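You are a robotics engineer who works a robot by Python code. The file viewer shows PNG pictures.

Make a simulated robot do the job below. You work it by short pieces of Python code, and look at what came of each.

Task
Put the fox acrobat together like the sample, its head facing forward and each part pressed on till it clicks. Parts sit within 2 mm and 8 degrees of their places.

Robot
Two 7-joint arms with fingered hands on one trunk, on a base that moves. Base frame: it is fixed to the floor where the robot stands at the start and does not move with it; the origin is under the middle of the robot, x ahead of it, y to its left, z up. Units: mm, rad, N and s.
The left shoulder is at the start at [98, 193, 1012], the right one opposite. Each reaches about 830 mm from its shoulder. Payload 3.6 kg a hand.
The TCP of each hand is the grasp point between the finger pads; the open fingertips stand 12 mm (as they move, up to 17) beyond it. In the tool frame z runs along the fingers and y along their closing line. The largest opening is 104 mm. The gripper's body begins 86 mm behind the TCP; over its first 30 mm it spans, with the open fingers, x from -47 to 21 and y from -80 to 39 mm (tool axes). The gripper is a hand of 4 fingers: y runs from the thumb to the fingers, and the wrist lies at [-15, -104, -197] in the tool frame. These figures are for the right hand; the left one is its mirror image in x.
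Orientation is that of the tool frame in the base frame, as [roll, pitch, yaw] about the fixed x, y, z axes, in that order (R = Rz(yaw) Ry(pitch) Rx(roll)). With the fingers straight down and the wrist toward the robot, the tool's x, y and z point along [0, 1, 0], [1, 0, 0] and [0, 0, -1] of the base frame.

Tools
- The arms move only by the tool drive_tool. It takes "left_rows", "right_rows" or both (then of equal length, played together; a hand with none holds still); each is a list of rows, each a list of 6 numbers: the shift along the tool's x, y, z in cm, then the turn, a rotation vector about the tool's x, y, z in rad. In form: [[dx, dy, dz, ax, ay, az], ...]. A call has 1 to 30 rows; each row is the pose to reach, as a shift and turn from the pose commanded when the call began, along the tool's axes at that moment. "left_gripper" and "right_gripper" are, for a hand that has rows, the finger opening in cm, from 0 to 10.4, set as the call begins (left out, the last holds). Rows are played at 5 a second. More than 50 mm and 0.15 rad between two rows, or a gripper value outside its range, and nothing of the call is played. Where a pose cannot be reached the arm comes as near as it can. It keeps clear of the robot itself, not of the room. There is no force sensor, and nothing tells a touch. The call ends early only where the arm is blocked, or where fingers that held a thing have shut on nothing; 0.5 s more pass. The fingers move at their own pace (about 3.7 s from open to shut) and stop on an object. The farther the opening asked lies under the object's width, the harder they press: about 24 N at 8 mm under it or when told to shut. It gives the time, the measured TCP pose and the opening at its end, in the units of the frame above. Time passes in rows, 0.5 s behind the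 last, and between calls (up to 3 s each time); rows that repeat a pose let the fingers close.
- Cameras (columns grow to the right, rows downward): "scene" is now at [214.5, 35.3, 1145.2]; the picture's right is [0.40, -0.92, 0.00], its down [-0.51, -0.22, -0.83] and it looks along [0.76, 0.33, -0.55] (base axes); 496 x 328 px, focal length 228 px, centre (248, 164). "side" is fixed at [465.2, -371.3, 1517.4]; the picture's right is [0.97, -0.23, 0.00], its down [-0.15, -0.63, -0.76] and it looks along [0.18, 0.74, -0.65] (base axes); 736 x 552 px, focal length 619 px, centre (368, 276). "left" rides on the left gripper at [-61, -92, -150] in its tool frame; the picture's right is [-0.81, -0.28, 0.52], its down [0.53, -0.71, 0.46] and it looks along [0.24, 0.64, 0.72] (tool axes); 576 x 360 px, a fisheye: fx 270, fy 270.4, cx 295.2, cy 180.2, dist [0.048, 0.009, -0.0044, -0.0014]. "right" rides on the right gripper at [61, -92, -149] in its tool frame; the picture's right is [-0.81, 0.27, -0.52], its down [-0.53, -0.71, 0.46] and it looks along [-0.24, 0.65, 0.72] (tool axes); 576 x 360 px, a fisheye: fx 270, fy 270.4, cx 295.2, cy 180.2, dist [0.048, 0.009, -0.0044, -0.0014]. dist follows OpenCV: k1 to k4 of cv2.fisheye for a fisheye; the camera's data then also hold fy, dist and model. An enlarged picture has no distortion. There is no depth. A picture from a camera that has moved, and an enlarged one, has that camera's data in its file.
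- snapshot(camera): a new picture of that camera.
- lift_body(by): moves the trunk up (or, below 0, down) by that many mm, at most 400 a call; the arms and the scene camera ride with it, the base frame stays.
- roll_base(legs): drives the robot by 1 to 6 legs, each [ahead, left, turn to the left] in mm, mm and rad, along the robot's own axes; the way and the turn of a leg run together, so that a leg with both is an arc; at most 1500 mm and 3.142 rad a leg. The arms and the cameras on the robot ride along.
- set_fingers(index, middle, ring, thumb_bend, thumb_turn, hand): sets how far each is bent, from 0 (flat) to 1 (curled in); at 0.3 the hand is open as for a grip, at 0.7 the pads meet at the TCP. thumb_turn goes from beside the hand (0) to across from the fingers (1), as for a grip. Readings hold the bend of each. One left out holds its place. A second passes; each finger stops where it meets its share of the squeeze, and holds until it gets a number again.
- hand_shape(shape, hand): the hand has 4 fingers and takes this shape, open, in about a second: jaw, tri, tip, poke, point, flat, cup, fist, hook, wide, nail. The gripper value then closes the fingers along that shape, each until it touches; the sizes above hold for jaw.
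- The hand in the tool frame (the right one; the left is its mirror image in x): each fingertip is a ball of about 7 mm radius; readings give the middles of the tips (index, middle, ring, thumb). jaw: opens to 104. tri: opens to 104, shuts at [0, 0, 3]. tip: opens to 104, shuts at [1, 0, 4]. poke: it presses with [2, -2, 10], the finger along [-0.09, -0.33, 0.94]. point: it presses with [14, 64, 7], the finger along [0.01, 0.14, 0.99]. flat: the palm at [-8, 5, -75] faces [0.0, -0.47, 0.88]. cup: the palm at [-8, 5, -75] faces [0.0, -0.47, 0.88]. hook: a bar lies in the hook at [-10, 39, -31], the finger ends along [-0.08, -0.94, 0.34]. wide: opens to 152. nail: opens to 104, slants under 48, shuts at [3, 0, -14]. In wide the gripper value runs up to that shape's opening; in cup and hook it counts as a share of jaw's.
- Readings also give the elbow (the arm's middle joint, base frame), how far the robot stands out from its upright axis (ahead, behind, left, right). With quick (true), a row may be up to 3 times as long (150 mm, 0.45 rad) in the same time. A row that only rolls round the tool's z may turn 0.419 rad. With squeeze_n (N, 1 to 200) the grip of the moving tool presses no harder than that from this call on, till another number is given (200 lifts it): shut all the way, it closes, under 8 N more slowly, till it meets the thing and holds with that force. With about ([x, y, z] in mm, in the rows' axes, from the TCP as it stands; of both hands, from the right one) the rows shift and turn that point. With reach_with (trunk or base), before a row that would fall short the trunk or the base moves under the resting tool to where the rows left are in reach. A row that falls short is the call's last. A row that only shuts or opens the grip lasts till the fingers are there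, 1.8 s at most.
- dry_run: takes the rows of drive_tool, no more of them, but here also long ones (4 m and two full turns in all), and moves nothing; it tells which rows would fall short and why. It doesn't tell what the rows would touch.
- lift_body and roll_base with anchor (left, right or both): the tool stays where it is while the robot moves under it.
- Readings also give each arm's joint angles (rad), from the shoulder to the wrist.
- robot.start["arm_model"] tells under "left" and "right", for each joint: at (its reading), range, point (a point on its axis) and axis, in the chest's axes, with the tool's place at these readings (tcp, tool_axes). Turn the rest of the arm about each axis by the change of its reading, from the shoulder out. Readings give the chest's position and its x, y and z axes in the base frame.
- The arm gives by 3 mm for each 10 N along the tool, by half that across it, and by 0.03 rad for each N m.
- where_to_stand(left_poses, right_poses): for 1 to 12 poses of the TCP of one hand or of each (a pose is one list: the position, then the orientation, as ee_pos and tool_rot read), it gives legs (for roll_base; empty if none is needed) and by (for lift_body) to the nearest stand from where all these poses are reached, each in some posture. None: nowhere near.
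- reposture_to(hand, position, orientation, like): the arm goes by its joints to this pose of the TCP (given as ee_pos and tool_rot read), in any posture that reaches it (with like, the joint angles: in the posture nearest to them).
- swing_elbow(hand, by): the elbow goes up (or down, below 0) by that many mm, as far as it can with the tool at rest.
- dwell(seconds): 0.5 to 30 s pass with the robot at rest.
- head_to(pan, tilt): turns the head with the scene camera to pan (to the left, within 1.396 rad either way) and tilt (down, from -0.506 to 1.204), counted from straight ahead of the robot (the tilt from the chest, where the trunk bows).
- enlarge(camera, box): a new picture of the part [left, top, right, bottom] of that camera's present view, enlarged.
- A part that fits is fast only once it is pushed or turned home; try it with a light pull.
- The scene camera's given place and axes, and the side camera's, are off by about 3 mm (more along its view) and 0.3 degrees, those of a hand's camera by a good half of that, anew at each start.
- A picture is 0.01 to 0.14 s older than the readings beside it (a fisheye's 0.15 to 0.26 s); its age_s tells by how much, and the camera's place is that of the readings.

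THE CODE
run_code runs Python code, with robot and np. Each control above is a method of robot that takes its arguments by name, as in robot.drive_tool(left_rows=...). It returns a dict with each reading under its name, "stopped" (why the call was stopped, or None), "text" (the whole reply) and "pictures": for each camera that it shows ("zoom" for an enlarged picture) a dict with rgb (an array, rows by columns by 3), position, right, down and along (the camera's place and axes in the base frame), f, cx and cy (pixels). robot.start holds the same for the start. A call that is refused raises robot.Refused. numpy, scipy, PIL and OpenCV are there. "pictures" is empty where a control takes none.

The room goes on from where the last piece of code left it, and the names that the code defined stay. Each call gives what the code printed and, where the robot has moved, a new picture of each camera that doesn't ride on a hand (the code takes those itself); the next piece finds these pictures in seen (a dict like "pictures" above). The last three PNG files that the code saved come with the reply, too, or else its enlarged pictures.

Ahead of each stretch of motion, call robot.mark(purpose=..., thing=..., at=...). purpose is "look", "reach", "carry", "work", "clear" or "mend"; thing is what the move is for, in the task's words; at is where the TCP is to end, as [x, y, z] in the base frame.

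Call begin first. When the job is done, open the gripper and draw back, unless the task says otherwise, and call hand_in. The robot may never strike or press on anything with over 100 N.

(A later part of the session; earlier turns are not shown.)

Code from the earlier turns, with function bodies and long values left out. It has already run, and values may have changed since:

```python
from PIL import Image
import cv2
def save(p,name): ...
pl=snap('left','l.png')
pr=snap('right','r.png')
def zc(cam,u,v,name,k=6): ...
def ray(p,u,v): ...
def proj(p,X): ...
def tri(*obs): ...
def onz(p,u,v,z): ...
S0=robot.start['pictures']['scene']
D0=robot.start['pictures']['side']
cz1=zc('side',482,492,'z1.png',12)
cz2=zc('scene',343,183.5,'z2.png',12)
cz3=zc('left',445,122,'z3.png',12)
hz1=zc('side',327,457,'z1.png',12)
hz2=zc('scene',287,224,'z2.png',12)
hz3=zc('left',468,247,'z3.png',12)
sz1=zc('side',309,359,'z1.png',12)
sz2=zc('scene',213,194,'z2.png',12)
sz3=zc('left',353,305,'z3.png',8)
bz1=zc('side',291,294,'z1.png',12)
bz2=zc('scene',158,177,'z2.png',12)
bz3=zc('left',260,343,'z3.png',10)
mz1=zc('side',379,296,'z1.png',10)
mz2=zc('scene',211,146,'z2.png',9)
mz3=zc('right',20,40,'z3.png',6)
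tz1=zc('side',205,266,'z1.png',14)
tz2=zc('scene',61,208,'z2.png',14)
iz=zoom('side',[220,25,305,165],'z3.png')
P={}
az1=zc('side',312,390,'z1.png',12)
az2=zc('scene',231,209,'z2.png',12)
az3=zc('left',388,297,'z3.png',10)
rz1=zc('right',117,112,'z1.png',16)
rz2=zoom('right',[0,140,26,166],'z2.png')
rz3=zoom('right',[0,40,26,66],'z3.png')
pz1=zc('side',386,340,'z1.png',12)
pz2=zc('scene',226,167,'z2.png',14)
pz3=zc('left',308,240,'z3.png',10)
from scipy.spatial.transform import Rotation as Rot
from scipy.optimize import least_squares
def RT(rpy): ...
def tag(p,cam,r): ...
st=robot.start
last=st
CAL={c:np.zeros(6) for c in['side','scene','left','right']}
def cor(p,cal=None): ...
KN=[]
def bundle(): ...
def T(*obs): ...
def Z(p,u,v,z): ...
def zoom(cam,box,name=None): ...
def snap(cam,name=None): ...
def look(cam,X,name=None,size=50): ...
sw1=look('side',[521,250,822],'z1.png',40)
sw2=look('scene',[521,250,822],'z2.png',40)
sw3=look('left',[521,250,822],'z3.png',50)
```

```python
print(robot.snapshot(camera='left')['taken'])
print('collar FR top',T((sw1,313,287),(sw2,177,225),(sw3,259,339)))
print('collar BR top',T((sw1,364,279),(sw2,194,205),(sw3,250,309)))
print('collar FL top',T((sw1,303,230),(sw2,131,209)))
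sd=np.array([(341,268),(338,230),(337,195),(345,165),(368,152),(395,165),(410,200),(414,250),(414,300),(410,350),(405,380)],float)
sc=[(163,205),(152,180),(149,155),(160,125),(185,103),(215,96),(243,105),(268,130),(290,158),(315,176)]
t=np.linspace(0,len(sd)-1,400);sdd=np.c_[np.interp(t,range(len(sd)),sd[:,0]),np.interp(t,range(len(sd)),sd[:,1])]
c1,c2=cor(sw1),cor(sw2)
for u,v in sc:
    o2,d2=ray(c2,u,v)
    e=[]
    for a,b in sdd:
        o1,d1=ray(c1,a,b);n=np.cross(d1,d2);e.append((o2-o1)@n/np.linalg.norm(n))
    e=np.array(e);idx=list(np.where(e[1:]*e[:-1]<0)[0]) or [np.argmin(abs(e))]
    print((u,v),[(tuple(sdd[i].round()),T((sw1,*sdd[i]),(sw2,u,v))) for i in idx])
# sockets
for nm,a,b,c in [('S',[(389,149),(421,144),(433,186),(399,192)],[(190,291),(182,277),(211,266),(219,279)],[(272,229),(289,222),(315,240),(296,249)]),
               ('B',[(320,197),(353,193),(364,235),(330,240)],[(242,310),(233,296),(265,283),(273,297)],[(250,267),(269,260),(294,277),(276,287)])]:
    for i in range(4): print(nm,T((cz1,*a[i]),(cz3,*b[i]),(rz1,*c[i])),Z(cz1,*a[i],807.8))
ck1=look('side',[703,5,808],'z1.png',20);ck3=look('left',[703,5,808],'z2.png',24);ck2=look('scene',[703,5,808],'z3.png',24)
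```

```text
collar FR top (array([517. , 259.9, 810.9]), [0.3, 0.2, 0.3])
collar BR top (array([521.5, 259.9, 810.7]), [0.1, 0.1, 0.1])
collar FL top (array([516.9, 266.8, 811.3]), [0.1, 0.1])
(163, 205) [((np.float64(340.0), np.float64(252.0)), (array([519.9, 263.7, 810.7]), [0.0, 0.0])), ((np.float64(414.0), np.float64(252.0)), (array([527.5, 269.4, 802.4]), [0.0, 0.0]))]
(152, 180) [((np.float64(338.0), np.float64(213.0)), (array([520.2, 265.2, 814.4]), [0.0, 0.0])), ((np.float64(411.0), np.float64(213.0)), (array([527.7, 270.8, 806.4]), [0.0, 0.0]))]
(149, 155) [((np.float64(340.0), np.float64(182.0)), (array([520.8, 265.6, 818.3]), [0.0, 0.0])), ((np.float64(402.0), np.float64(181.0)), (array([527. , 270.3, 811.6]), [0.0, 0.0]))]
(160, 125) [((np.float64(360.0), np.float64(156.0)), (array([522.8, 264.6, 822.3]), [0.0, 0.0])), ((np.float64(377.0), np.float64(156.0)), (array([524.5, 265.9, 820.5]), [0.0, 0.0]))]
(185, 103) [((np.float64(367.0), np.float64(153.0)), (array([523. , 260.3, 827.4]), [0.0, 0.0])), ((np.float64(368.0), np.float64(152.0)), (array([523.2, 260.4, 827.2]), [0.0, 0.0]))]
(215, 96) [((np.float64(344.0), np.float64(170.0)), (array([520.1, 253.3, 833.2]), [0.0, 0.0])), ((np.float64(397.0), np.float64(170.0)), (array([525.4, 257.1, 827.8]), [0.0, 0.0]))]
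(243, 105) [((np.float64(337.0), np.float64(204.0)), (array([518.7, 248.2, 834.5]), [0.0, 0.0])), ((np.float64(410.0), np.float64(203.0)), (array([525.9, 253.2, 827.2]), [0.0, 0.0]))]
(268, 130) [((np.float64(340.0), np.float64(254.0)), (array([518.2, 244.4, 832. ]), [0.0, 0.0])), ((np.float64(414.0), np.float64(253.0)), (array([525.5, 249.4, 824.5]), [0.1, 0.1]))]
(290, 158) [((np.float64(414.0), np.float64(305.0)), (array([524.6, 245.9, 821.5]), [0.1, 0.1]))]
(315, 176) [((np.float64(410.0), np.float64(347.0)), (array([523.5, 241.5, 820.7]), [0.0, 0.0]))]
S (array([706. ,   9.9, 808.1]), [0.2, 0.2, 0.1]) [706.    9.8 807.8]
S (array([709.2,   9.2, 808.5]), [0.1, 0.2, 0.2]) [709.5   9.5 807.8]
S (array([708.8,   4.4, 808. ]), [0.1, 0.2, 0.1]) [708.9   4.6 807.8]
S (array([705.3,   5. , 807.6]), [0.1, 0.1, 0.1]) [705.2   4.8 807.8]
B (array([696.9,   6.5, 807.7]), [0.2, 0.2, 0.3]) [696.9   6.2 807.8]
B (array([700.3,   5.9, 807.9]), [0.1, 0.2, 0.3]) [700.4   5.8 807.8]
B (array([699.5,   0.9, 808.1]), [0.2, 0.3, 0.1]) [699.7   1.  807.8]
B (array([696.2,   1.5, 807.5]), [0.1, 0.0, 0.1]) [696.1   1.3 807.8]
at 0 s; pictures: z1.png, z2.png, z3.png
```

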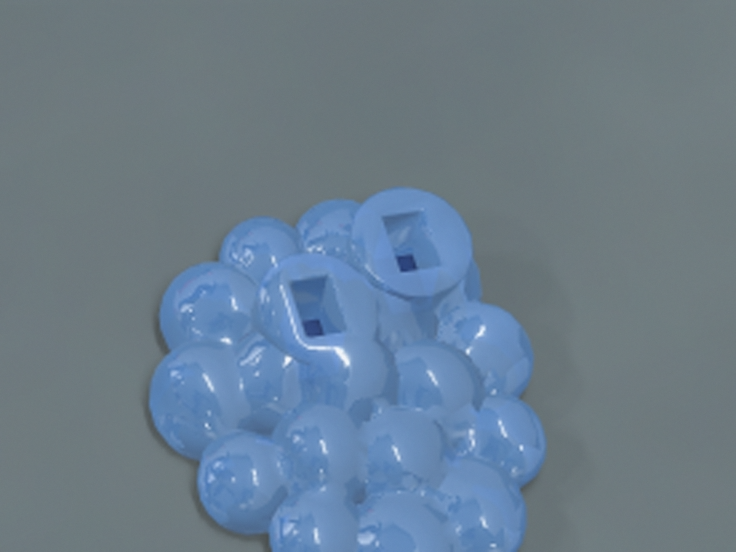

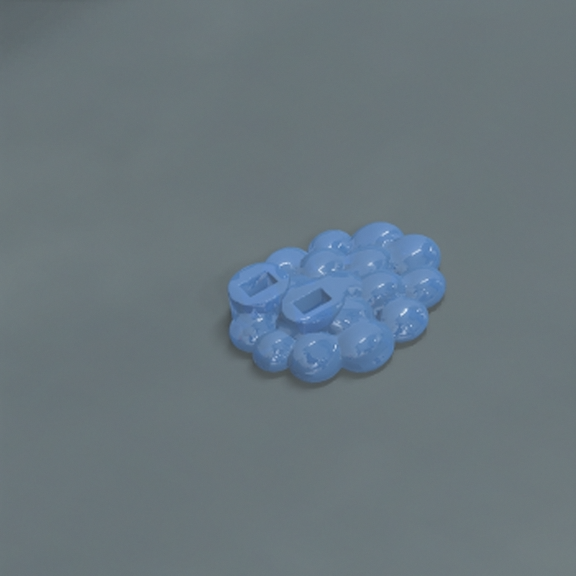

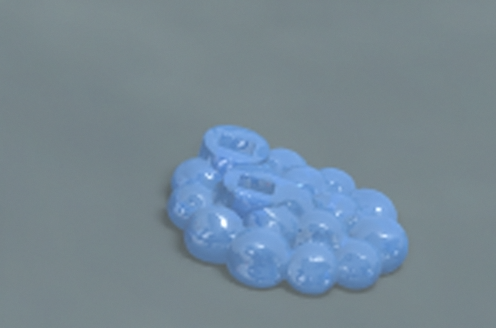

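```python
print('table corner',T((D0,604,535),(S0,379,165),(pl,438,63),(pr,191,100)))
print('edge',Z(pr,15,335,798),Z(S0,386,320,798))
print('front',Z(D0,128,540,798),Z(D0,145,275,798),'rear',Z(D0,378,116,798))
print('card bottom corner',T((D0,227,259),(S0,76,194)),'foot',T((D0,330,245),(S0,141,156)))
print('green tip',Z(D0,305.5,331,839.7))
q=zoom('right',[300,280,480,360],'z1.png')
q2=look('left',np.array(st['left_ee_pos'])+[58,10,0],'z2.png',90)
q3=look('side',np.array(st['left_ee_pos'])+[0,0,20],'z3.png',120)
```

```text
table corner (array([822.1, -84.2, 801.1]), [2.6, 2.5, 1.7, 2.1])
edge [342.4 -83.3 798. ] [418.3 -78.1 798. ]
front [268.2  42.2 798. ] [272.8 541.9 798. ] rear [ 832.5 1050.1  798. ]
card bottom corner (array([419. , 539.3, 810.2]), [1.1, 1.1]) foot (array([610.5, 544.6, 801.3]), [0.7, 0.7])
green tip [525.8 295.  839.7]
at 0 s; pictures: z1.png, z2.png, z3.png
```

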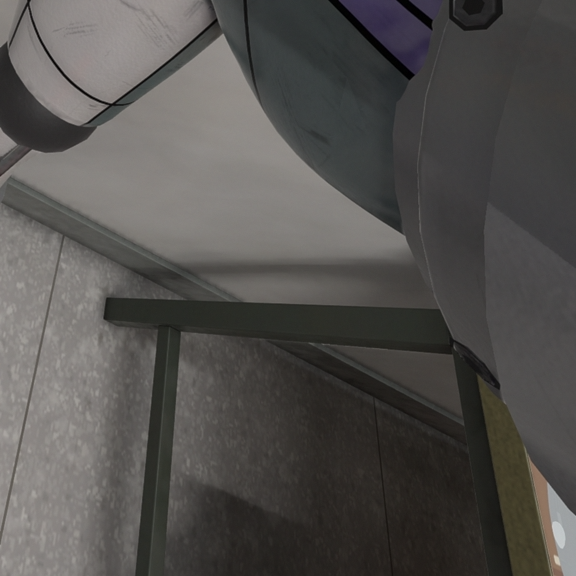

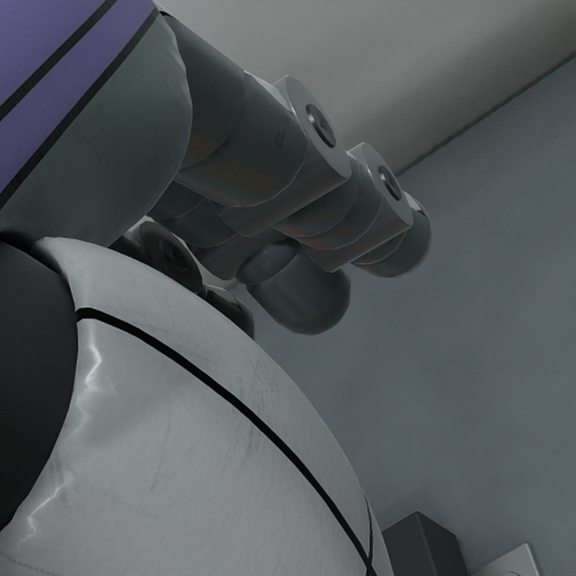

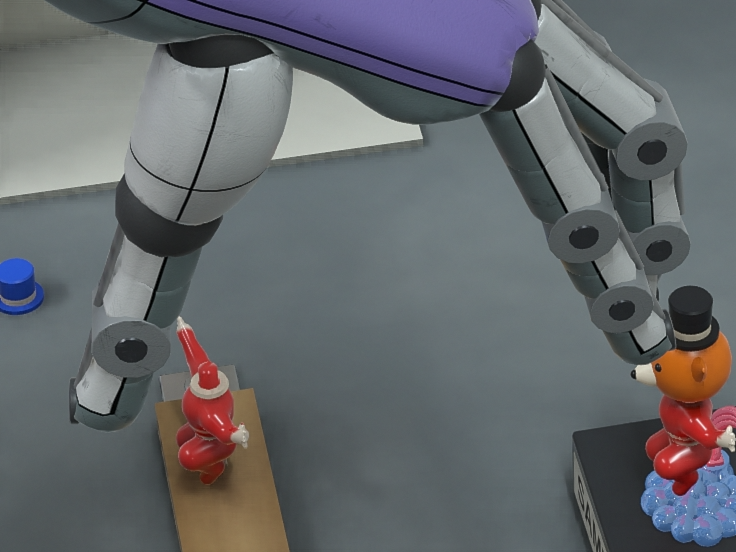

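```python
R0=np.array([[0,1,0],[1,0,0],[0,0,-1]],float).T
def Rw(yaw=0,pitch=0,roll=0):
    # degrees, world: roll about x, pitch about y, then yaw about z, applied on the fingers-down pose
    return Rot.from_euler('xyz',[roll,pitch,yaw],degrees=True).as_matrix()@R0
CMD={h:(np.array(st[h+'_ee_pos'],float),RT(st[h+'_tool_rot'])) for h in('left','right')}
def torows(h,poses):
    p0,Rc=CMD[h]
    return [[float(x) for x in np.r_[Rc.T@(np.array(p)-p0)/10,Rot.from_matrix(Rc.T@R).as_rotvec()]] for p,R in poses]
def ease(n):
    t=np.arange(1,n+1)/n
    return 0.5*t+0.5*(3*t**2-2*t**3) if n<4 else 0.15*t+0.85*(3*t**2-2*t**3)
def path(h,pts,R=None,n=10):
    # Bezier from the commanded pose through control points
    from math import comb
    p0,Rc=CMD[h];R=Rc if R is None else R
    C=np.array([p0]+[np.array(p,float) for p in pts]);m=len(C)-1
    ts=np.linspace(0,1,400)
    B=sum(comb(m,k)*((1-ts)**(m-k)*ts**k)[:,None]*C[k] for k in range(m+1))
    L=np.r_[0,np.cumsum(np.linalg.norm(np.diff(B,axis=0),axis=1))]+ts*1e-6
    rv=Rot.from_matrix(Rc.T@R).as_rotvec()
    return [(np.array([np.interp(s*L[-1],L,B[:,i]) for i in range(3)]),Rc@Rot.from_rotvec(rv*s).as_matrix()) for s in ease(n)]
def tips(h='left',r=None):
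    r=last if r is None else r
    return (np.array(r[h+'_ee_pos'])+np.array(r[h+'_fingertips'])@RT(r[h+'_tool_rot']).T).round(1)
def status(h='left'):
    r=last
    print('t',r['clock'],'stopped',r['stopped'],h,'pos',r[h+'_ee_pos'],'cmd',CMD[h][0].round(1),'rpy',Rot.from_matrix(RT(r[h+'_tool_rot'])@R0.T).as_euler('xyz',degrees=True).round(2),'open',r[h+'_opening'],r[h+'_shape'],r[h+'_bend'])
    print('  tips tool',r[h+'_fingertips'],'\n  tips world',tips(h).tolist(),'chest',r['chest position'])
def drive(left=None,right=None,**kw):
    global last
    a=dict(kw)
    if left: a['left_rows']=torows('left',left)
    if right: a['right_rows']=torows('right',right)
    last=robot.drive_tool(**a)
    if left: CMD['left']=(np.array(left[-1][0],float),left[-1][1])
    if right: CMD['right']=(np.array(right[-1][0],float),right[-1][1])
    if last['stopped']: print(last['text'])
    for h,x in(('left',left),('right',right)):
        if x: status(h)
    return last
def campose(h,p,R):
    s={'left':pl,'right':pr}[h];M=R@s['Rm'].T
    q=dict(s);q['position']=np.array(p)+M@(s['position']-s['tcp'])
    for k in('right','down','along'): q[k]=M@s[k]
    q['Rm']=R;return q
for yaw,pit,cam in [(35,-25,(560,-220,900)),(40,-30,(575,-250,900)),(45,-35,(590,-260,890)),(50,-35,(610,-270,890))]:
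    R=Rw(yaw,pit);p=np.array(cam)-R@np.array([61,-92,-149]);q=campose('right',p,R)
    ft=p+np.array(st['right_fingertips'])@R.T
    print(yaw,pit,p.round(),'tips',ft.round().tolist(),'wrist',(p+R@[-15,-104,-197]).round(),[proj(q,X).round() for X in([703,5,808],[700,5,890],[520,263,815],[520,385,840],[520,89,810])])
    print(robot.dry_run(right_rows=torows('right',path('right',[p],R,12)))['text'])
for p in ([521,265,850],[521,265,822],[707,7,822],[700,4,900],[380,533,810],[520,386,845]):
    print(p,robot.dry_run(left_rows=torows('left',path('left',[p],Rw(-7),12)))['text'])
```

```text
35 -25 [ 715. -186.  804.] tips [[755.0, -150.0, 826.0], [767.0, -164.0, 825.0], [776.0, -179.0, 828.0], [672.0, -216.0, 778.0]] wrist [ 578. -300.  938.] [array([161.,  75.]), array([201.,  -3.]), array([ -3., -34.]), array([ 12., -59.]), array([-28.,   3.])]
right hand would fall short: row 10, 11, 12 (row 10: joint 7 at its end (1 is at the shoulder); short by 14.0 mm and 0.035 rad; another posture of the arm reaches the last pose; with reach_with the robot looks for a place from which the rows are in reach)
right fingertips at the last pose, as now bent (base frame): [[757.0, -150.0, 826.0], [768.0, -164.0, 825.0], [776.0, -178.0, 829.0], [673.0, -216.0, 777.0]]
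40 -30 [ 732. -198.  817.] tips [[768.0, -159.0, 843.0], [781.0, -172.0, 843.0], [790.0, -187.0, 846.0], [694.0, -230.0, 786.0]] wrist [ 598. -330.  936.] [array([147.,  88.]), array([185.,  15.]), array([  8., -18.]), array([ 24., -39.]), array([-20.,  11.])]
right hand would fall short: row 8, 9, 10, 11, 12 (row 8: joint 7 at its end (1 is at the shoulder); short by 7.0 mm and 0.017 rad; another posture of the arm reaches the last pose; with reach_with the robot looks for a place from which the rows are in reach)
right fingertips at the last pose, as now bent (base frame): [[769.0, -160.0, 844.0], [781.0, -172.0, 843.0], [791.0, -186.0, 847.0], [695.0, -230.0, 786.0]]
45 -35 [ 747. -189.  821.] tips [[777.0, -150.0, 852.0], [791.0, -162.0, 851.0], [802.0, -176.0, 854.0], [713.0, -223.0, 786.0]] wrist [ 617. -340.  922.] [array([145., 102.]), array([184.,  30.]), array([19., -3.]), array([ 36., -21.]), array([-11.,  18.])]
right hand would fall short: row 8, 9, 10, 11, 12 (row 8: joint 7 at its end (1 is at the shoulder); short by 31.0 mm and 0.105 rad; another posture of the arm reaches the last pose; with reach_with the robot looks for a place from which the rows are in reach)
right fingertips at the last pose, as now bent (base frame): [[779.0, -151.0, 852.0], [792.0, -162.0, 852.0], [802.0, -175.0, 855.0], [715.0, -223.0, 785.0]]
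50 -35 [ 760. -186.  821.] tips [[787.0, -144.0, 852.0], [802.0, -155.0, 851.0], [814.0, -168.0, 854.0], [730.0, -222.0, 786.0]] wrist [ 644. -347.  922.] [array([148., 103.]), array([186.,  32.]), array([35.,  2.]), array([ 53., -13.]), array([ 1., 19.])]
right hand would fall short: row 7, 8, 9, 10, 11, 12 (row 7: joint 7 at its end (1 is at the shoulder); short by 11.0 mm and 0.052 rad; another posture of the arm reaches the last pose; with reach_with the robot looks for a place from which the rows are in reach)
right fingertips at the last pose, as now bent (base frame): [[788.0, -145.0, 852.0], [802.0, -155.0, 852.0], [814.0, -167.0, 855.0], [731.0, -222.0, 786.0]]
[521, 265, 850] every row is in reach
left fingertips at the last pose, as now bent (base frame): [[578.0, 252.0, 847.0], [581.0, 269.0, 846.0], [585.0, 285.0, 850.0], [463.0, 272.0, 849.0]]
[521, 265, 822] every row is in reach
left fingertips at the last pose, as now bent (base frame): [[578.0, 252.0, 819.0], [581.0, 269.0, 818.0], [584.0, 285.0, 822.0], [463.0, 272.0, 821.0]]
[707, 7, 822] every row is in reach
left fingertips at the last pose, as now bent (base frame): [[764.0, -6.0, 819.0], [767.0, 10.0, 818.0], [770.0, 27.0, 822.0], [648.0, 14.0, 820.0]]
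[700, 4, 900] every row is in reach
left fingertips at the last pose, as now bent (base frame): [[757.0, -9.0, 897.0], [760.0, 7.0, 896.0], [763.0, 24.0, 900.0], [641.0, 11.0, 898.0]]
[380, 533, 810] every row is in reach
left fingertips at the last pose, as now bent (base frame): [[438.0, 520.0, 808.0], [441.0, 537.0, 807.0], [444.0, 554.0, 811.0], [323.0, 541.0, 809.0]]
[520, 386, 845] every row is in reach
left fingertips at the last pose, as now bent (base frame): [[578.0, 373.0, 842.0], [581.0, 390.0, 841.0], [584.0, 406.0, 845.0], [462.0, 393.0, 844.0]]
at 0 s; pictures: scene, side
```

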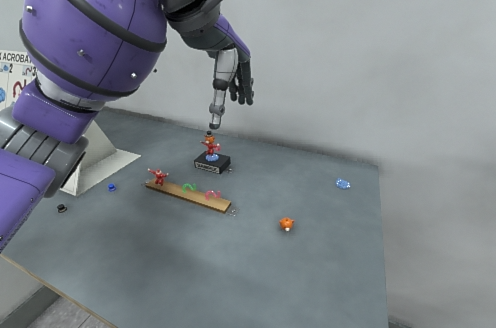

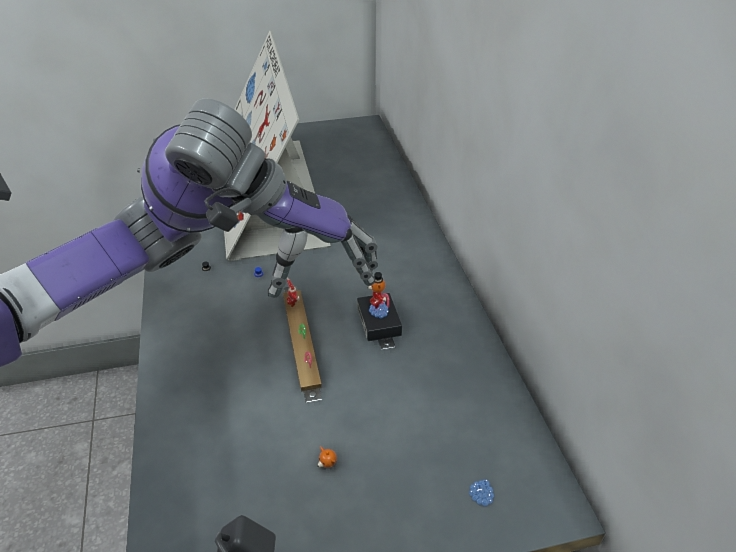

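```python
handmask=np.zeros((360,576),np.uint8)
cv2.fillPoly(handmask,[np.array([(285,165),(350,103),(410,108),(500,145),(576,125),(576,360),(235,360),(240,300),(300,220)],np.int32)],1)
def vis(q,X,m=12):
    d=np.array(X)-q['position']
    if d@q['along']<0.35*np.linalg.norm(d): return False
    u,v=proj(q,X)
    return m<u<576-m and m<v<360-m and np.hypot(u-288,v-180)<290 and not handmask[int(v),int(u)]
cands=[]
for yaw in range(20,101,10):
  for pit in range(-60,21,10):
    for rol in range(-50,61,10):
      R=Rw(yaw,pit,rol)
      for cam in [(600,-250,890),(570,-230,890),(630,-250,890)]:
        p=np.array(cam)-R@np.array([61,-92,-149]);q=campose('right',p,R)
        if not(vis(q,[703,5,800]) and vis(q,[700,5,900])): continue
        box=np.array([[x,y,z] for x in(-47,24) for y in(-68,74) for z in(-129,11)])@R.T+p
        if box[:,0].max()>790 or box[:,1].max()>-105: continue
        ang=np.degrees(Rot.from_matrix(R0.T@R).magnitude())
        cands.append((ang-25*vis(q,[520,263,835])-(cam[0]-570)*.15,yaw,pit,rol,cam,vis(q,[520,263,835])))
cands.sort();print(len(cands))
n=0
for c in cands[:150]:
    R=Rw(*c[1:4]);p=np.array(c[4])-R@np.array([61,-92,-149])
    t=robot.dry_run(right_rows=torows('right',path('right',[p],R,10)))['text']
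    if t.startswith('every'):
        q=campose('right',p,R)
        print(c,p.round(),(p+R@[-15,-104,-197]).round(),[proj(q,X).round().tolist() for X in([703,5,808],[700,5,890],[520,263,815],[520,385,840],[520,89,810])]);n+=1
        if n>14:break
```

```text
4
(np.float64(80.23735581199712), 70, -60, -40, (570, -230, 890), False) [ 742. -175.  932.] [ 568. -315.  922.] [[45.0, 168.0], [114.0, 109.0], [-24.0, -25.0], [-1.0, -35.0], [-59.0, -17.0]]
(np.float64(85.03276800890148), 80, -60, -50, (570, -230, 890), False) [ 736. -169.  945.] [ 567. -314.  924.] [[39.0, 171.0], [112.0, 118.0], [-14.0, -29.0], [11.0, -36.0], [-48.0, -25.0]]
at 0 s; pictures: scene, side
```

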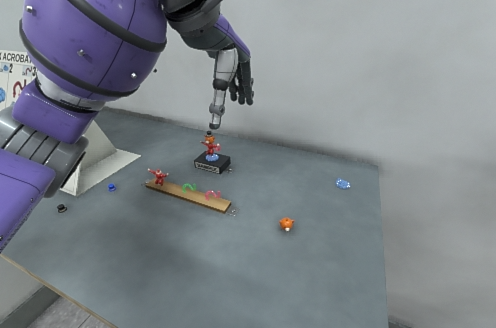

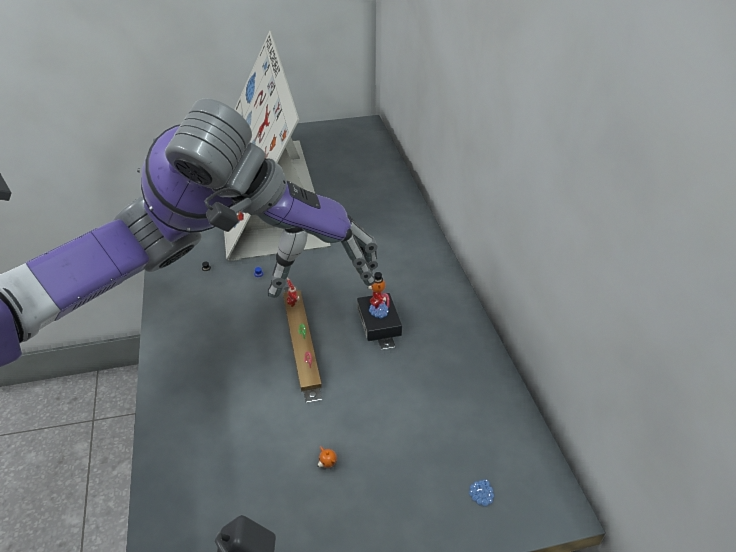

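```python
cands=[]
for yaw in range(20,111,10):
  for pit in range(-60,21,10):
    for rol in range(-50,61,10):
      R=Rw(yaw,pit,rol)
      for cam in [(570,-310,905),(610,-310,900),(540,-290,905)]:
        p=np.array(cam)-R@np.array([61,-92,-149]);q=campose('right',p,R)
        if not(vis(q,[703,5,800]) and vis(q,[700,5,900])): continue
        box=np.array([[x,y,z] for x in(-40,20) for y in(-68,74) for z in(-60,11)])@R.T+p
        if box[:,0].max()>790 or box[:,1].max()>-105: continue
        ang=np.degrees(Rot.from_matrix(R0.T@R).magnitude())
        cands.append((round(float(ang-25*vis(q,[520,263,835])-(cam[0]-570)*.15)),yaw,pit,rol,cam,bool(vis(q,[520,263,835]))))
cands.sort();print(len(cands))
n=0
for c in cands[:250]:
    R=Rw(*c[1:4]);p=np.array(c[4])-R@np.array([61,-92,-149])
    t=robot.dry_run(right_rows=torows('right',path('right',[p],R,10)))['text']
    if t.startswith('every'):
        q=campose('right',p,R)
        print(c,p.round(),(p+R@[-15,-104,-197]).round(),[proj(q,X).round().tolist() for X in([703,5,808],[700,5,890],[520,263,815],[520,385,840],[520,89,810])]);n+=1
        if n>24:break
```

```text
528
(37, 20, 20, 60, (570, -310, 905), True) [ 577. -203.  754.] [ 573. -394.  870.] [[181.0, 66.0], [128.0, 24.0], [76.0, 166.0], [61.0, 153.0], [92.0, 186.0]]
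(41, 20, 10, 60, (540, -290, 905), True) [ 571. -174.  764.] [ 549. -371.  866.] [[221.0, 78.0], [176.0, 28.0], [93.0, 168.0], [79.0, 155.0], [111.0, 187.0]]
(52, 20, -40, 10, (540, -290, 905), False) [ 713. -263.  844.] [ 539. -379.  923.] [[74.0, 123.0], [97.0, 52.0], [-73.0, 44.0], [-64.0, 19.0], [-86.0, 76.0]]
(54, 30, -40, 0, (540, -290, 905), False) [ 714. -260.  850.] [ 543. -376.  934.] [[91.0, 103.0], [124.0, 37.0], [-42.0, 1.0], [-29.0, -21.0], [-59.0, 31.0]]
(58, 20, -50, 0, (540, -290, 905), False) [ 724. -288.  880.] [ 524. -377.  927.] [[18.0, 118.0], [53.0, 47.0], [-103.0, 6.0], [-89.0, -19.0], [-121.0, 38.0]]
(59, 40, -40, -10, (540, -290, 905), False) [ 716. -254.  860.] [ 546. -372.  944.] [[107.0, 91.0], [148.0, 32.0], [-8.0, -31.0], [8.0, -51.0], [-29.0, -5.0]]
(61, 30, -50, -10, (540, -290, 905), False) [ 725. -283.  888.] [ 526. -375.  935.] [[32.0, 101.0], [75.0, 36.0], [-75.0, -29.0], [-59.0, -51.0], [-97.0, -0.0]]
(62, 30, -50, 0, (540, -290, 905), False) [ 721. -256.  880.] [ 539. -378.  927.] [[64.0, 142.0], [98.0, 76.0], [-62.0, 28.0], [-49.0, 6.0], [-80.0, 57.0]]
(65, 40, -50, -20, (540, -290, 905), False) [ 725. -276.  899.] [ 528. -372.  942.] [[44.0, 90.0], [94.0, 32.0], [-46.0, -56.0], [-27.0, -75.0], [-71.0, -31.0]]
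(65, 50, -40, -20, (540, -290, 905), False) [ 717. -247.  873.] [ 547. -367.  952.] [[119.0, 87.0], [168.0, 35.0], [26.0, -52.0], [44.0, -69.0], [2.0, -31.0]]
at 0 s; pictures: scene, side
```

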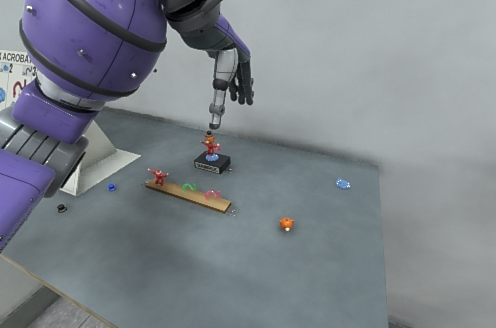

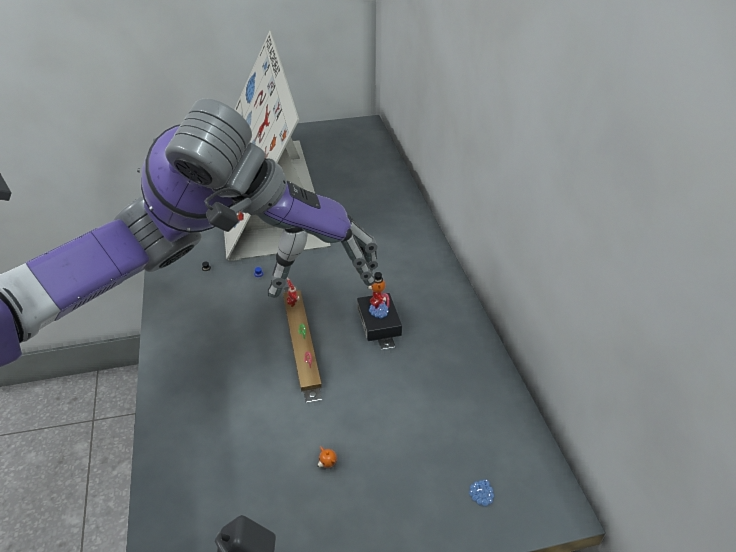

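```python
for yaw,pit,rol,cam in [(20,20,60,(570,-265,890)),(15,15,60,(570,-265,890)),(20,15,65,(580,-275,885)),(15,15,70,(590,-280,880)),(10,15,65,(590,-270,885)),(15,20,65,(600,-270,885))]:
    R=Rw(yaw,pit,rol);p=np.array(cam)-R@np.array([61,-92,-149]);q=campose('right',p,R)
    ps=path('right',[p],R,12)
    t=robot.dry_run(right_rows=torows('right',ps))['text']
    ft=np.concatenate([pp+np.array(st['right_fingertips'])@RR.T for pp,RR in ps])
    print(yaw,pit,rol,cam,p.round(),'max tip y',ft[:,1].max().round(),[proj(q,X).round().tolist() for X in([703,5,808],[700,5,900],[520,263,815],[520,385,840],[520,89,810],[380,533,805])],'\n  ',t)
```

```text
20 20 60 (570, -265, 890) [ 577. -158.  739.] max tip y -133.0 [[190.0, 52.0], [122.0, -5.0], [71.0, 166.0], [56.0, 152.0], [87.0, 189.0], [44.0, 201.0]] 
   every row is in reach
right fingertips at the last pose, as now bent (base frame): [[629.0, -134.0, 723.0], [627.0, -142.0, 708.0], [627.0, -155.0, 696.0], [525.0, -175.0, 758.0]]
15 15 60 (570, -265, 890) [ 599. -155.  743.] max tip y -135.0 [[183.0, 85.0], [117.0, 27.0], [63.0, 196.0], [48.0, 181.0], [78.0, 220.0], [34.0, 231.0]] 
   every row is in reach
right fingertips at the last pose, as now bent (base frame): [[654.0, -135.0, 732.0], [653.0, -144.0, 717.0], [653.0, -156.0, 705.0], [544.0, -169.0, 757.0]]
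20 15 65 (580, -275, 885) [ 597. -152.  747.] max tip y -128.0 [[199.0, 85.0], [132.0, 32.0], [88.0, 192.0], [75.0, 178.0], [101.0, 216.0], [63.0, 225.0]] 
   every row is in reach
right fingertips at the last pose, as now bent (base frame): [[651.0, -128.0, 736.0], [650.0, -135.0, 721.0], [650.0, -146.0, 707.0], [544.0, -170.0, 761.0]]
15 15 70 (590, -280, 880) [ 618. -149.  752.] max tip y -129.0 [[187.0, 123.0], [115.0, 77.0], [93.0, 236.0], [79.0, 222.0], [105.0, 260.0], [72.0, 269.0]] 
   every row is in reach
right fingertips at the last pose, as now bent (base frame): [[673.0, -130.0, 741.0], [672.0, -135.0, 725.0], [670.0, -146.0, 711.0], [564.0, -162.0, 766.0]]
10 15 65 (590, -270, 885) [ 628. -152.  747.] max tip y -137.0 [[166.0, 130.0], [93.0, 81.0], [65.0, 247.0], [50.0, 232.0], [80.0, 273.0], [43.0, 280.0]] 
   every row is in reach
right fingertips at the last pose, as now bent (base frame): [[685.0, -137.0, 736.0], [683.0, -144.0, 721.0], [682.0, -155.0, 707.0], [573.0, -161.0, 761.0]]
15 20 65 (600, -270, 885) [ 616. -153.  742.] max tip y -133.0 [[167.0, 105.0], [91.0, 59.0], [71.0, 223.0], [56.0, 208.0], [86.0, 250.0], [51.0, 255.0]] 
   every row is in reach
right fingertips at the last pose, as now bent (base frame): [[670.0, -133.0, 727.0], [668.0, -140.0, 711.0], [666.0, -152.0, 698.0], [563.0, -165.0, 762.0]]
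at 0 s; pictures: scene, side
```

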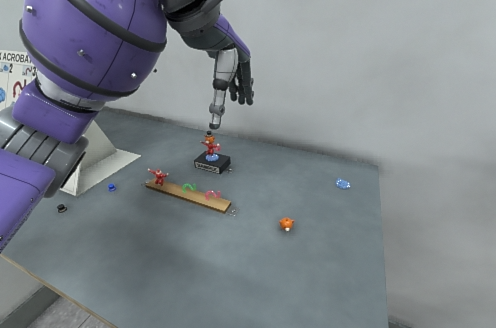

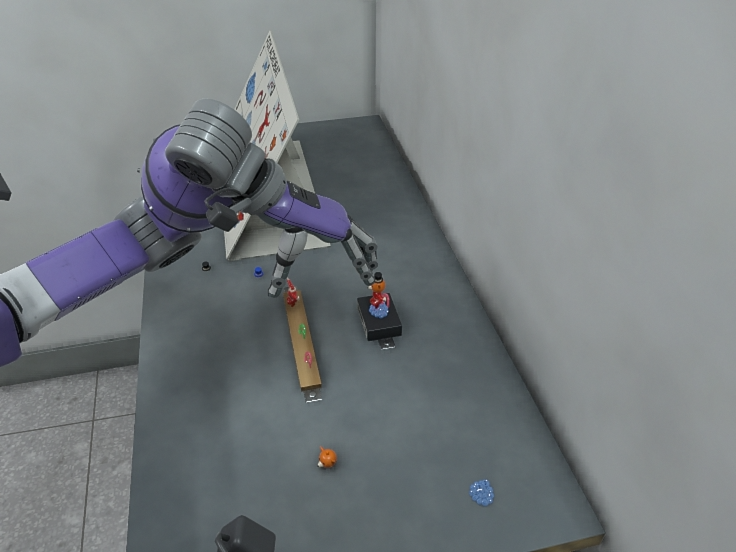

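```python
robot.mark(purpose='reach',thing='pink swirl',at=[522,264,870])
last=robot.hand_shape(shape='tip',hand='left');status()
RR=Rw(15,20,65);pR=np.array([600,-275,880])-RR@np.array([61,-92,-149])
drive(left=path('left',[[522,264,960],[522,264,870]],Rw(-0.6),15),right=path('right',[pR],RR,15),left_gripper=2.0)
L1=snap('left','l.png');R1=snap('right','r.png')
sw4=look('left',[521,254,820],'z1.png',56)
```

```text
t 0.9 stopped None left pos [543.2, 206.6, 1009.6] cmd [ 543.2  206.7 1009.5] rpy [-0.06 -0.09  0.13] open 103.5 tip [0.31, 0.9, 0.93, 0.3, 0.97]
  tips tool [[0.2, 58.2, 3.5], [9.3, -4.5, -41.5], [24.9, -7.8, -51.9], [0.3, -58.2, 1.8]] 
  tips world [[601.4, 206.9, 1006.2], [538.6, 215.9, 1051.1], [535.3, 231.5, 1061.5], [485.0, 206.8, 1007.7]] chest [82.9, -0.3, 1024.5]
t 4.4 stopped None left pos [522.0, 263.3, 871.5] cmd [522. 264. 870.] rpy [ 0.11  0.03 -0.45] open 20.2 tip [0.62, 0.93, 0.95, 0.63, 1.0]
  tips tool [[-0.4, 16.6, 4.2], [8.7, -3.9, -46.7], [24.9, -7.5, -54.4], [0.0, -18.2, 3.1]] 
  tips world [[538.6, 262.8, 867.3], [518.2, 271.9, 918.2], [514.7, 288.1, 926.0], [503.8, 263.4, 868.4]] chest [83.0, -0.3, 1024.2]
t 4.4 stopped None right pos [617.8, -159.2, 736.4] cmd [ 616.2 -157.6  737.4] rpy [65.15 19.92 15.15] open 103.2 jaw [0.3, 0.3, 0.3, 0.3, 0.97]
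  tips tool [[6.4, 58.2, 3.0], [-11.7, 59.1, 3.9], [-29.4, 58.7, 0.6], [0.0, -59.0, 1.5]] 
  tips world [[670.7, -139.3, 720.8], [667.8, -147.1, 704.7], [665.3, -158.6, 691.1], [563.7, -172.4, 755.9]] chest [83.0, -0.3, 1024.2]
at 4 s; pictures: scene, side, l.png, r.png, z1.png
```

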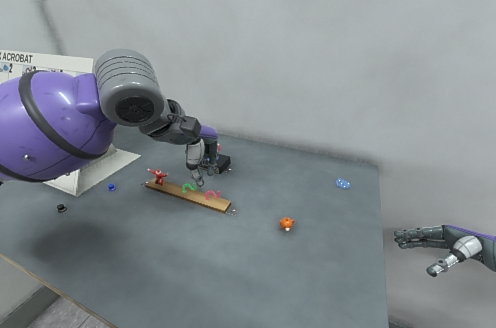

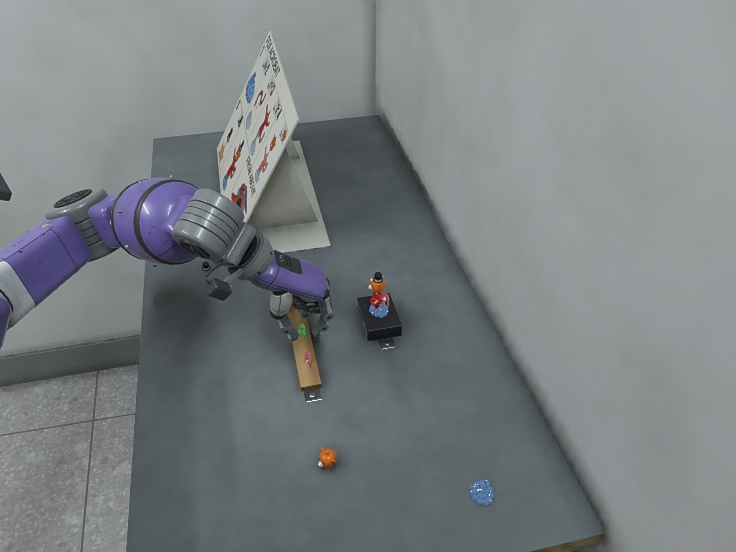

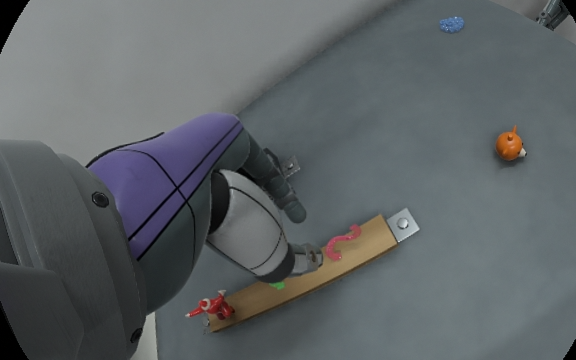

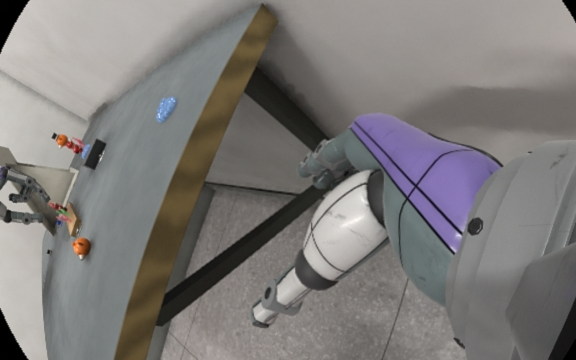

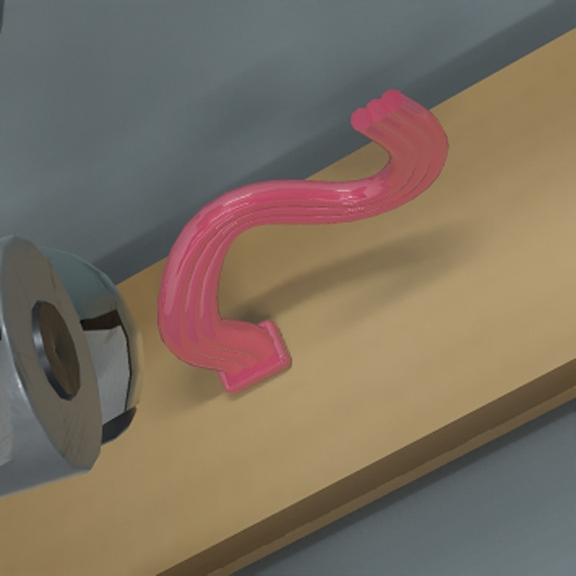

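```python
def level(p,X,size,N=640):
    pc=cor(p)
    u,v=proj(pc,X);o,a=ray(p,u,v)
    r=np.cross(a,[0,0,1.]);r/=np.linalg.norm(r);d=np.cross(a,r)
    f=N*np.linalg.norm(np.array(X)-pc['position'])/size
    q=dict(p);q.update(right=r,down=d,along=a,f=f,cx=N/2,cy=N/2);q.pop('fy',None)
    K1=np.array([[p['f'],0,p['cx']],[0,p.get('fy',p['f']),p['cy']],[0,0,1]]);K2=np.array([[f,0,N/2],[0,f,N/2],[0,0,1]])
    Hm=K1@np.linalg.inv(np.array([p['right'],p['down'],p['along']]).T)@np.array([r,d,a]).T@np.linalg.inv(K2)
    q['rgb']=cv2.warpPerspective(np.asarray(p['rgb']).astype(np.uint8),Hm,(N,N),flags=cv2.INTER_CUBIC|cv2.WARP_INVERSE_MAP)
    return q
def view(cam,X,name=None,size=50):
    p=look(cam,X,None,size*(1.25 if cam in('left','right') else 1.1))
    if p is None: return None
    q=level(p,X,size)
    if name: save(q,name)
    return q
sw5=view('right',[521,260,845],'z1.png',100)
ic=zoom('side',[200,25,310,235])
src=np.float32([proj(ic,D0['position']+1000*ray(D0,u,v)[1]) for u,v in[(270,31),(299,120),(227,259),(217,146)]])
im=cv2.warpPerspective(np.asarray(ic['rgb']).astype(np.uint8),cv2.getPerspectiveTransform(src,np.float32([[0,0],[900,0],[900,700],[0,700]])),(900,700));Image.fromarray(im).save('z2.png')
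ck4=view('right',[700,0,806],'z3.png',50)
```

```text
at 4 s; pictures: z1.png, z2.png, z3.png
```

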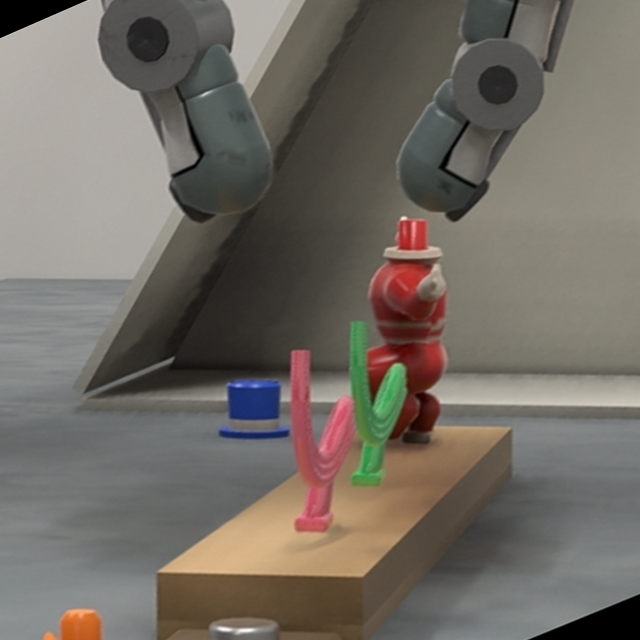

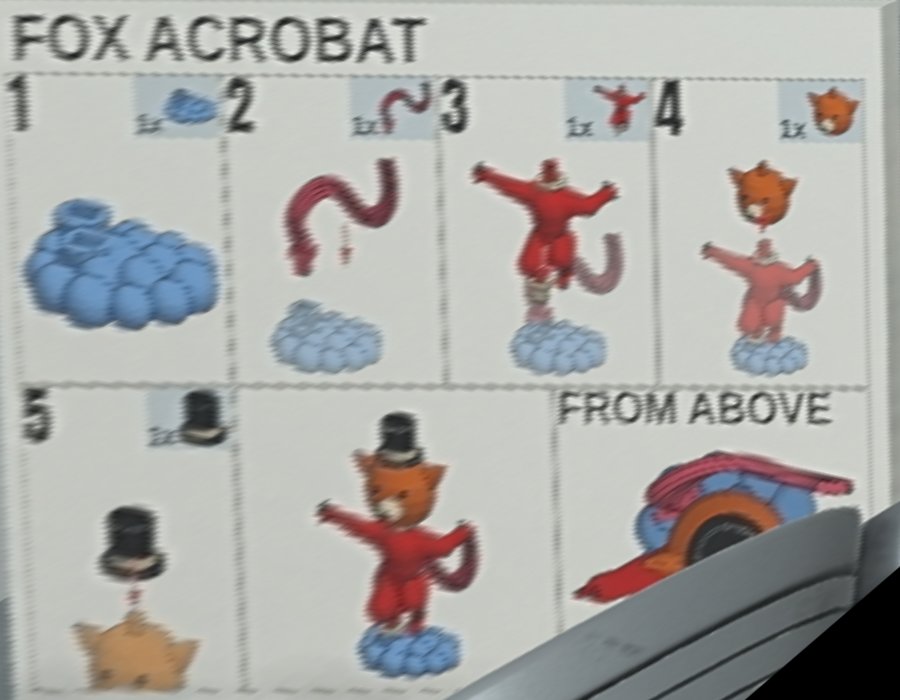

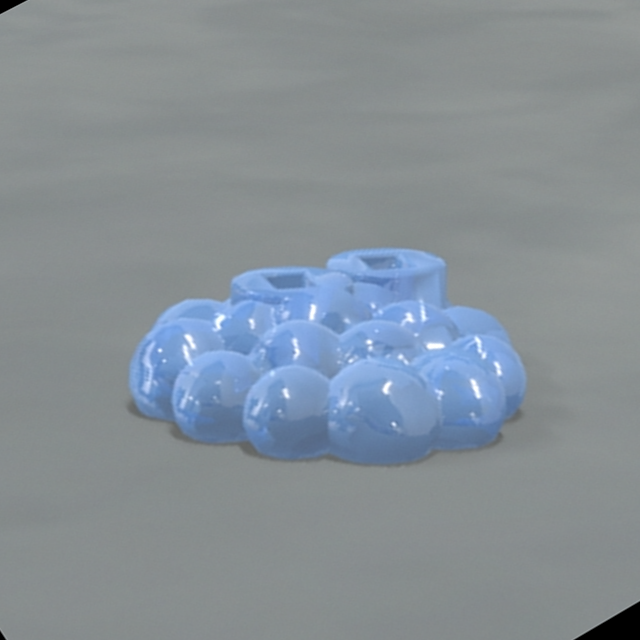

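```python
sw6=view('right',[521,260,822],'z1.png',44)
a4=view('left',[519,208,806],'z2.png',50)
b4=view('left',[520,388,838],'z3.png',70)
```

```text
at 4 s; pictures: z1.png, z2.png, z3.png
```

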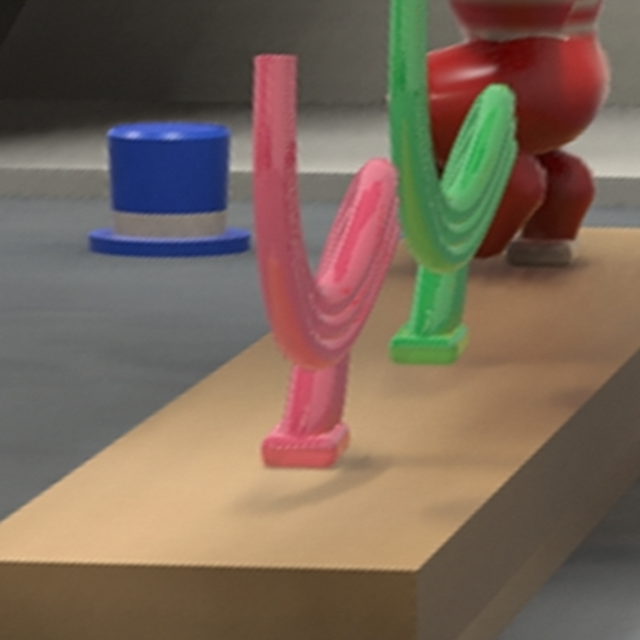

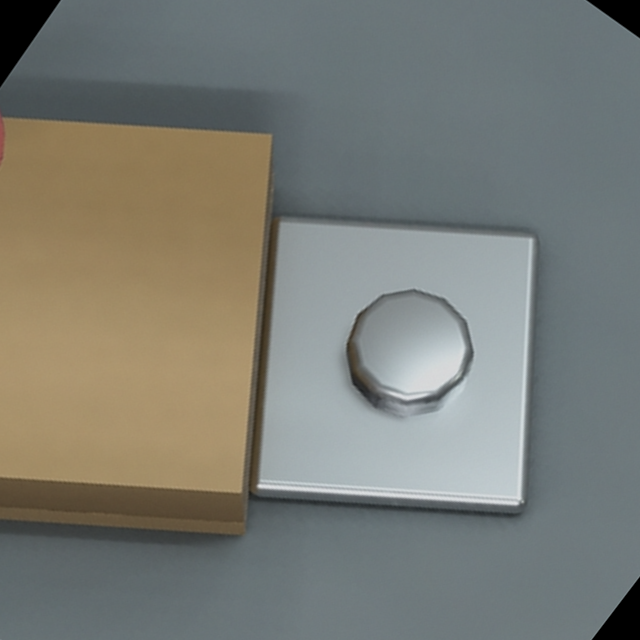

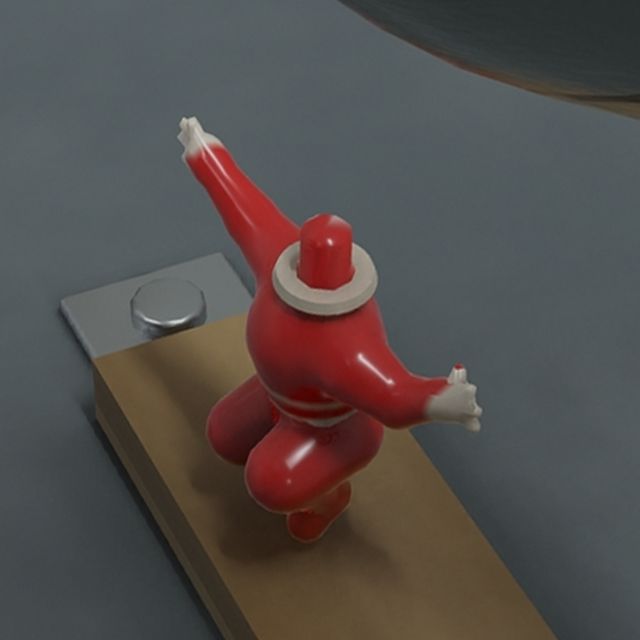

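```python
h4=view('left',[520,89,812],'z1.png',46)
h5=view('right',[520,89,812],'z2.png',46)
ck5=view('left',[700,0,806],'z3.png',46)
```

```text
at 4 s; pictures: z1.png, z2.png, z3.png
```

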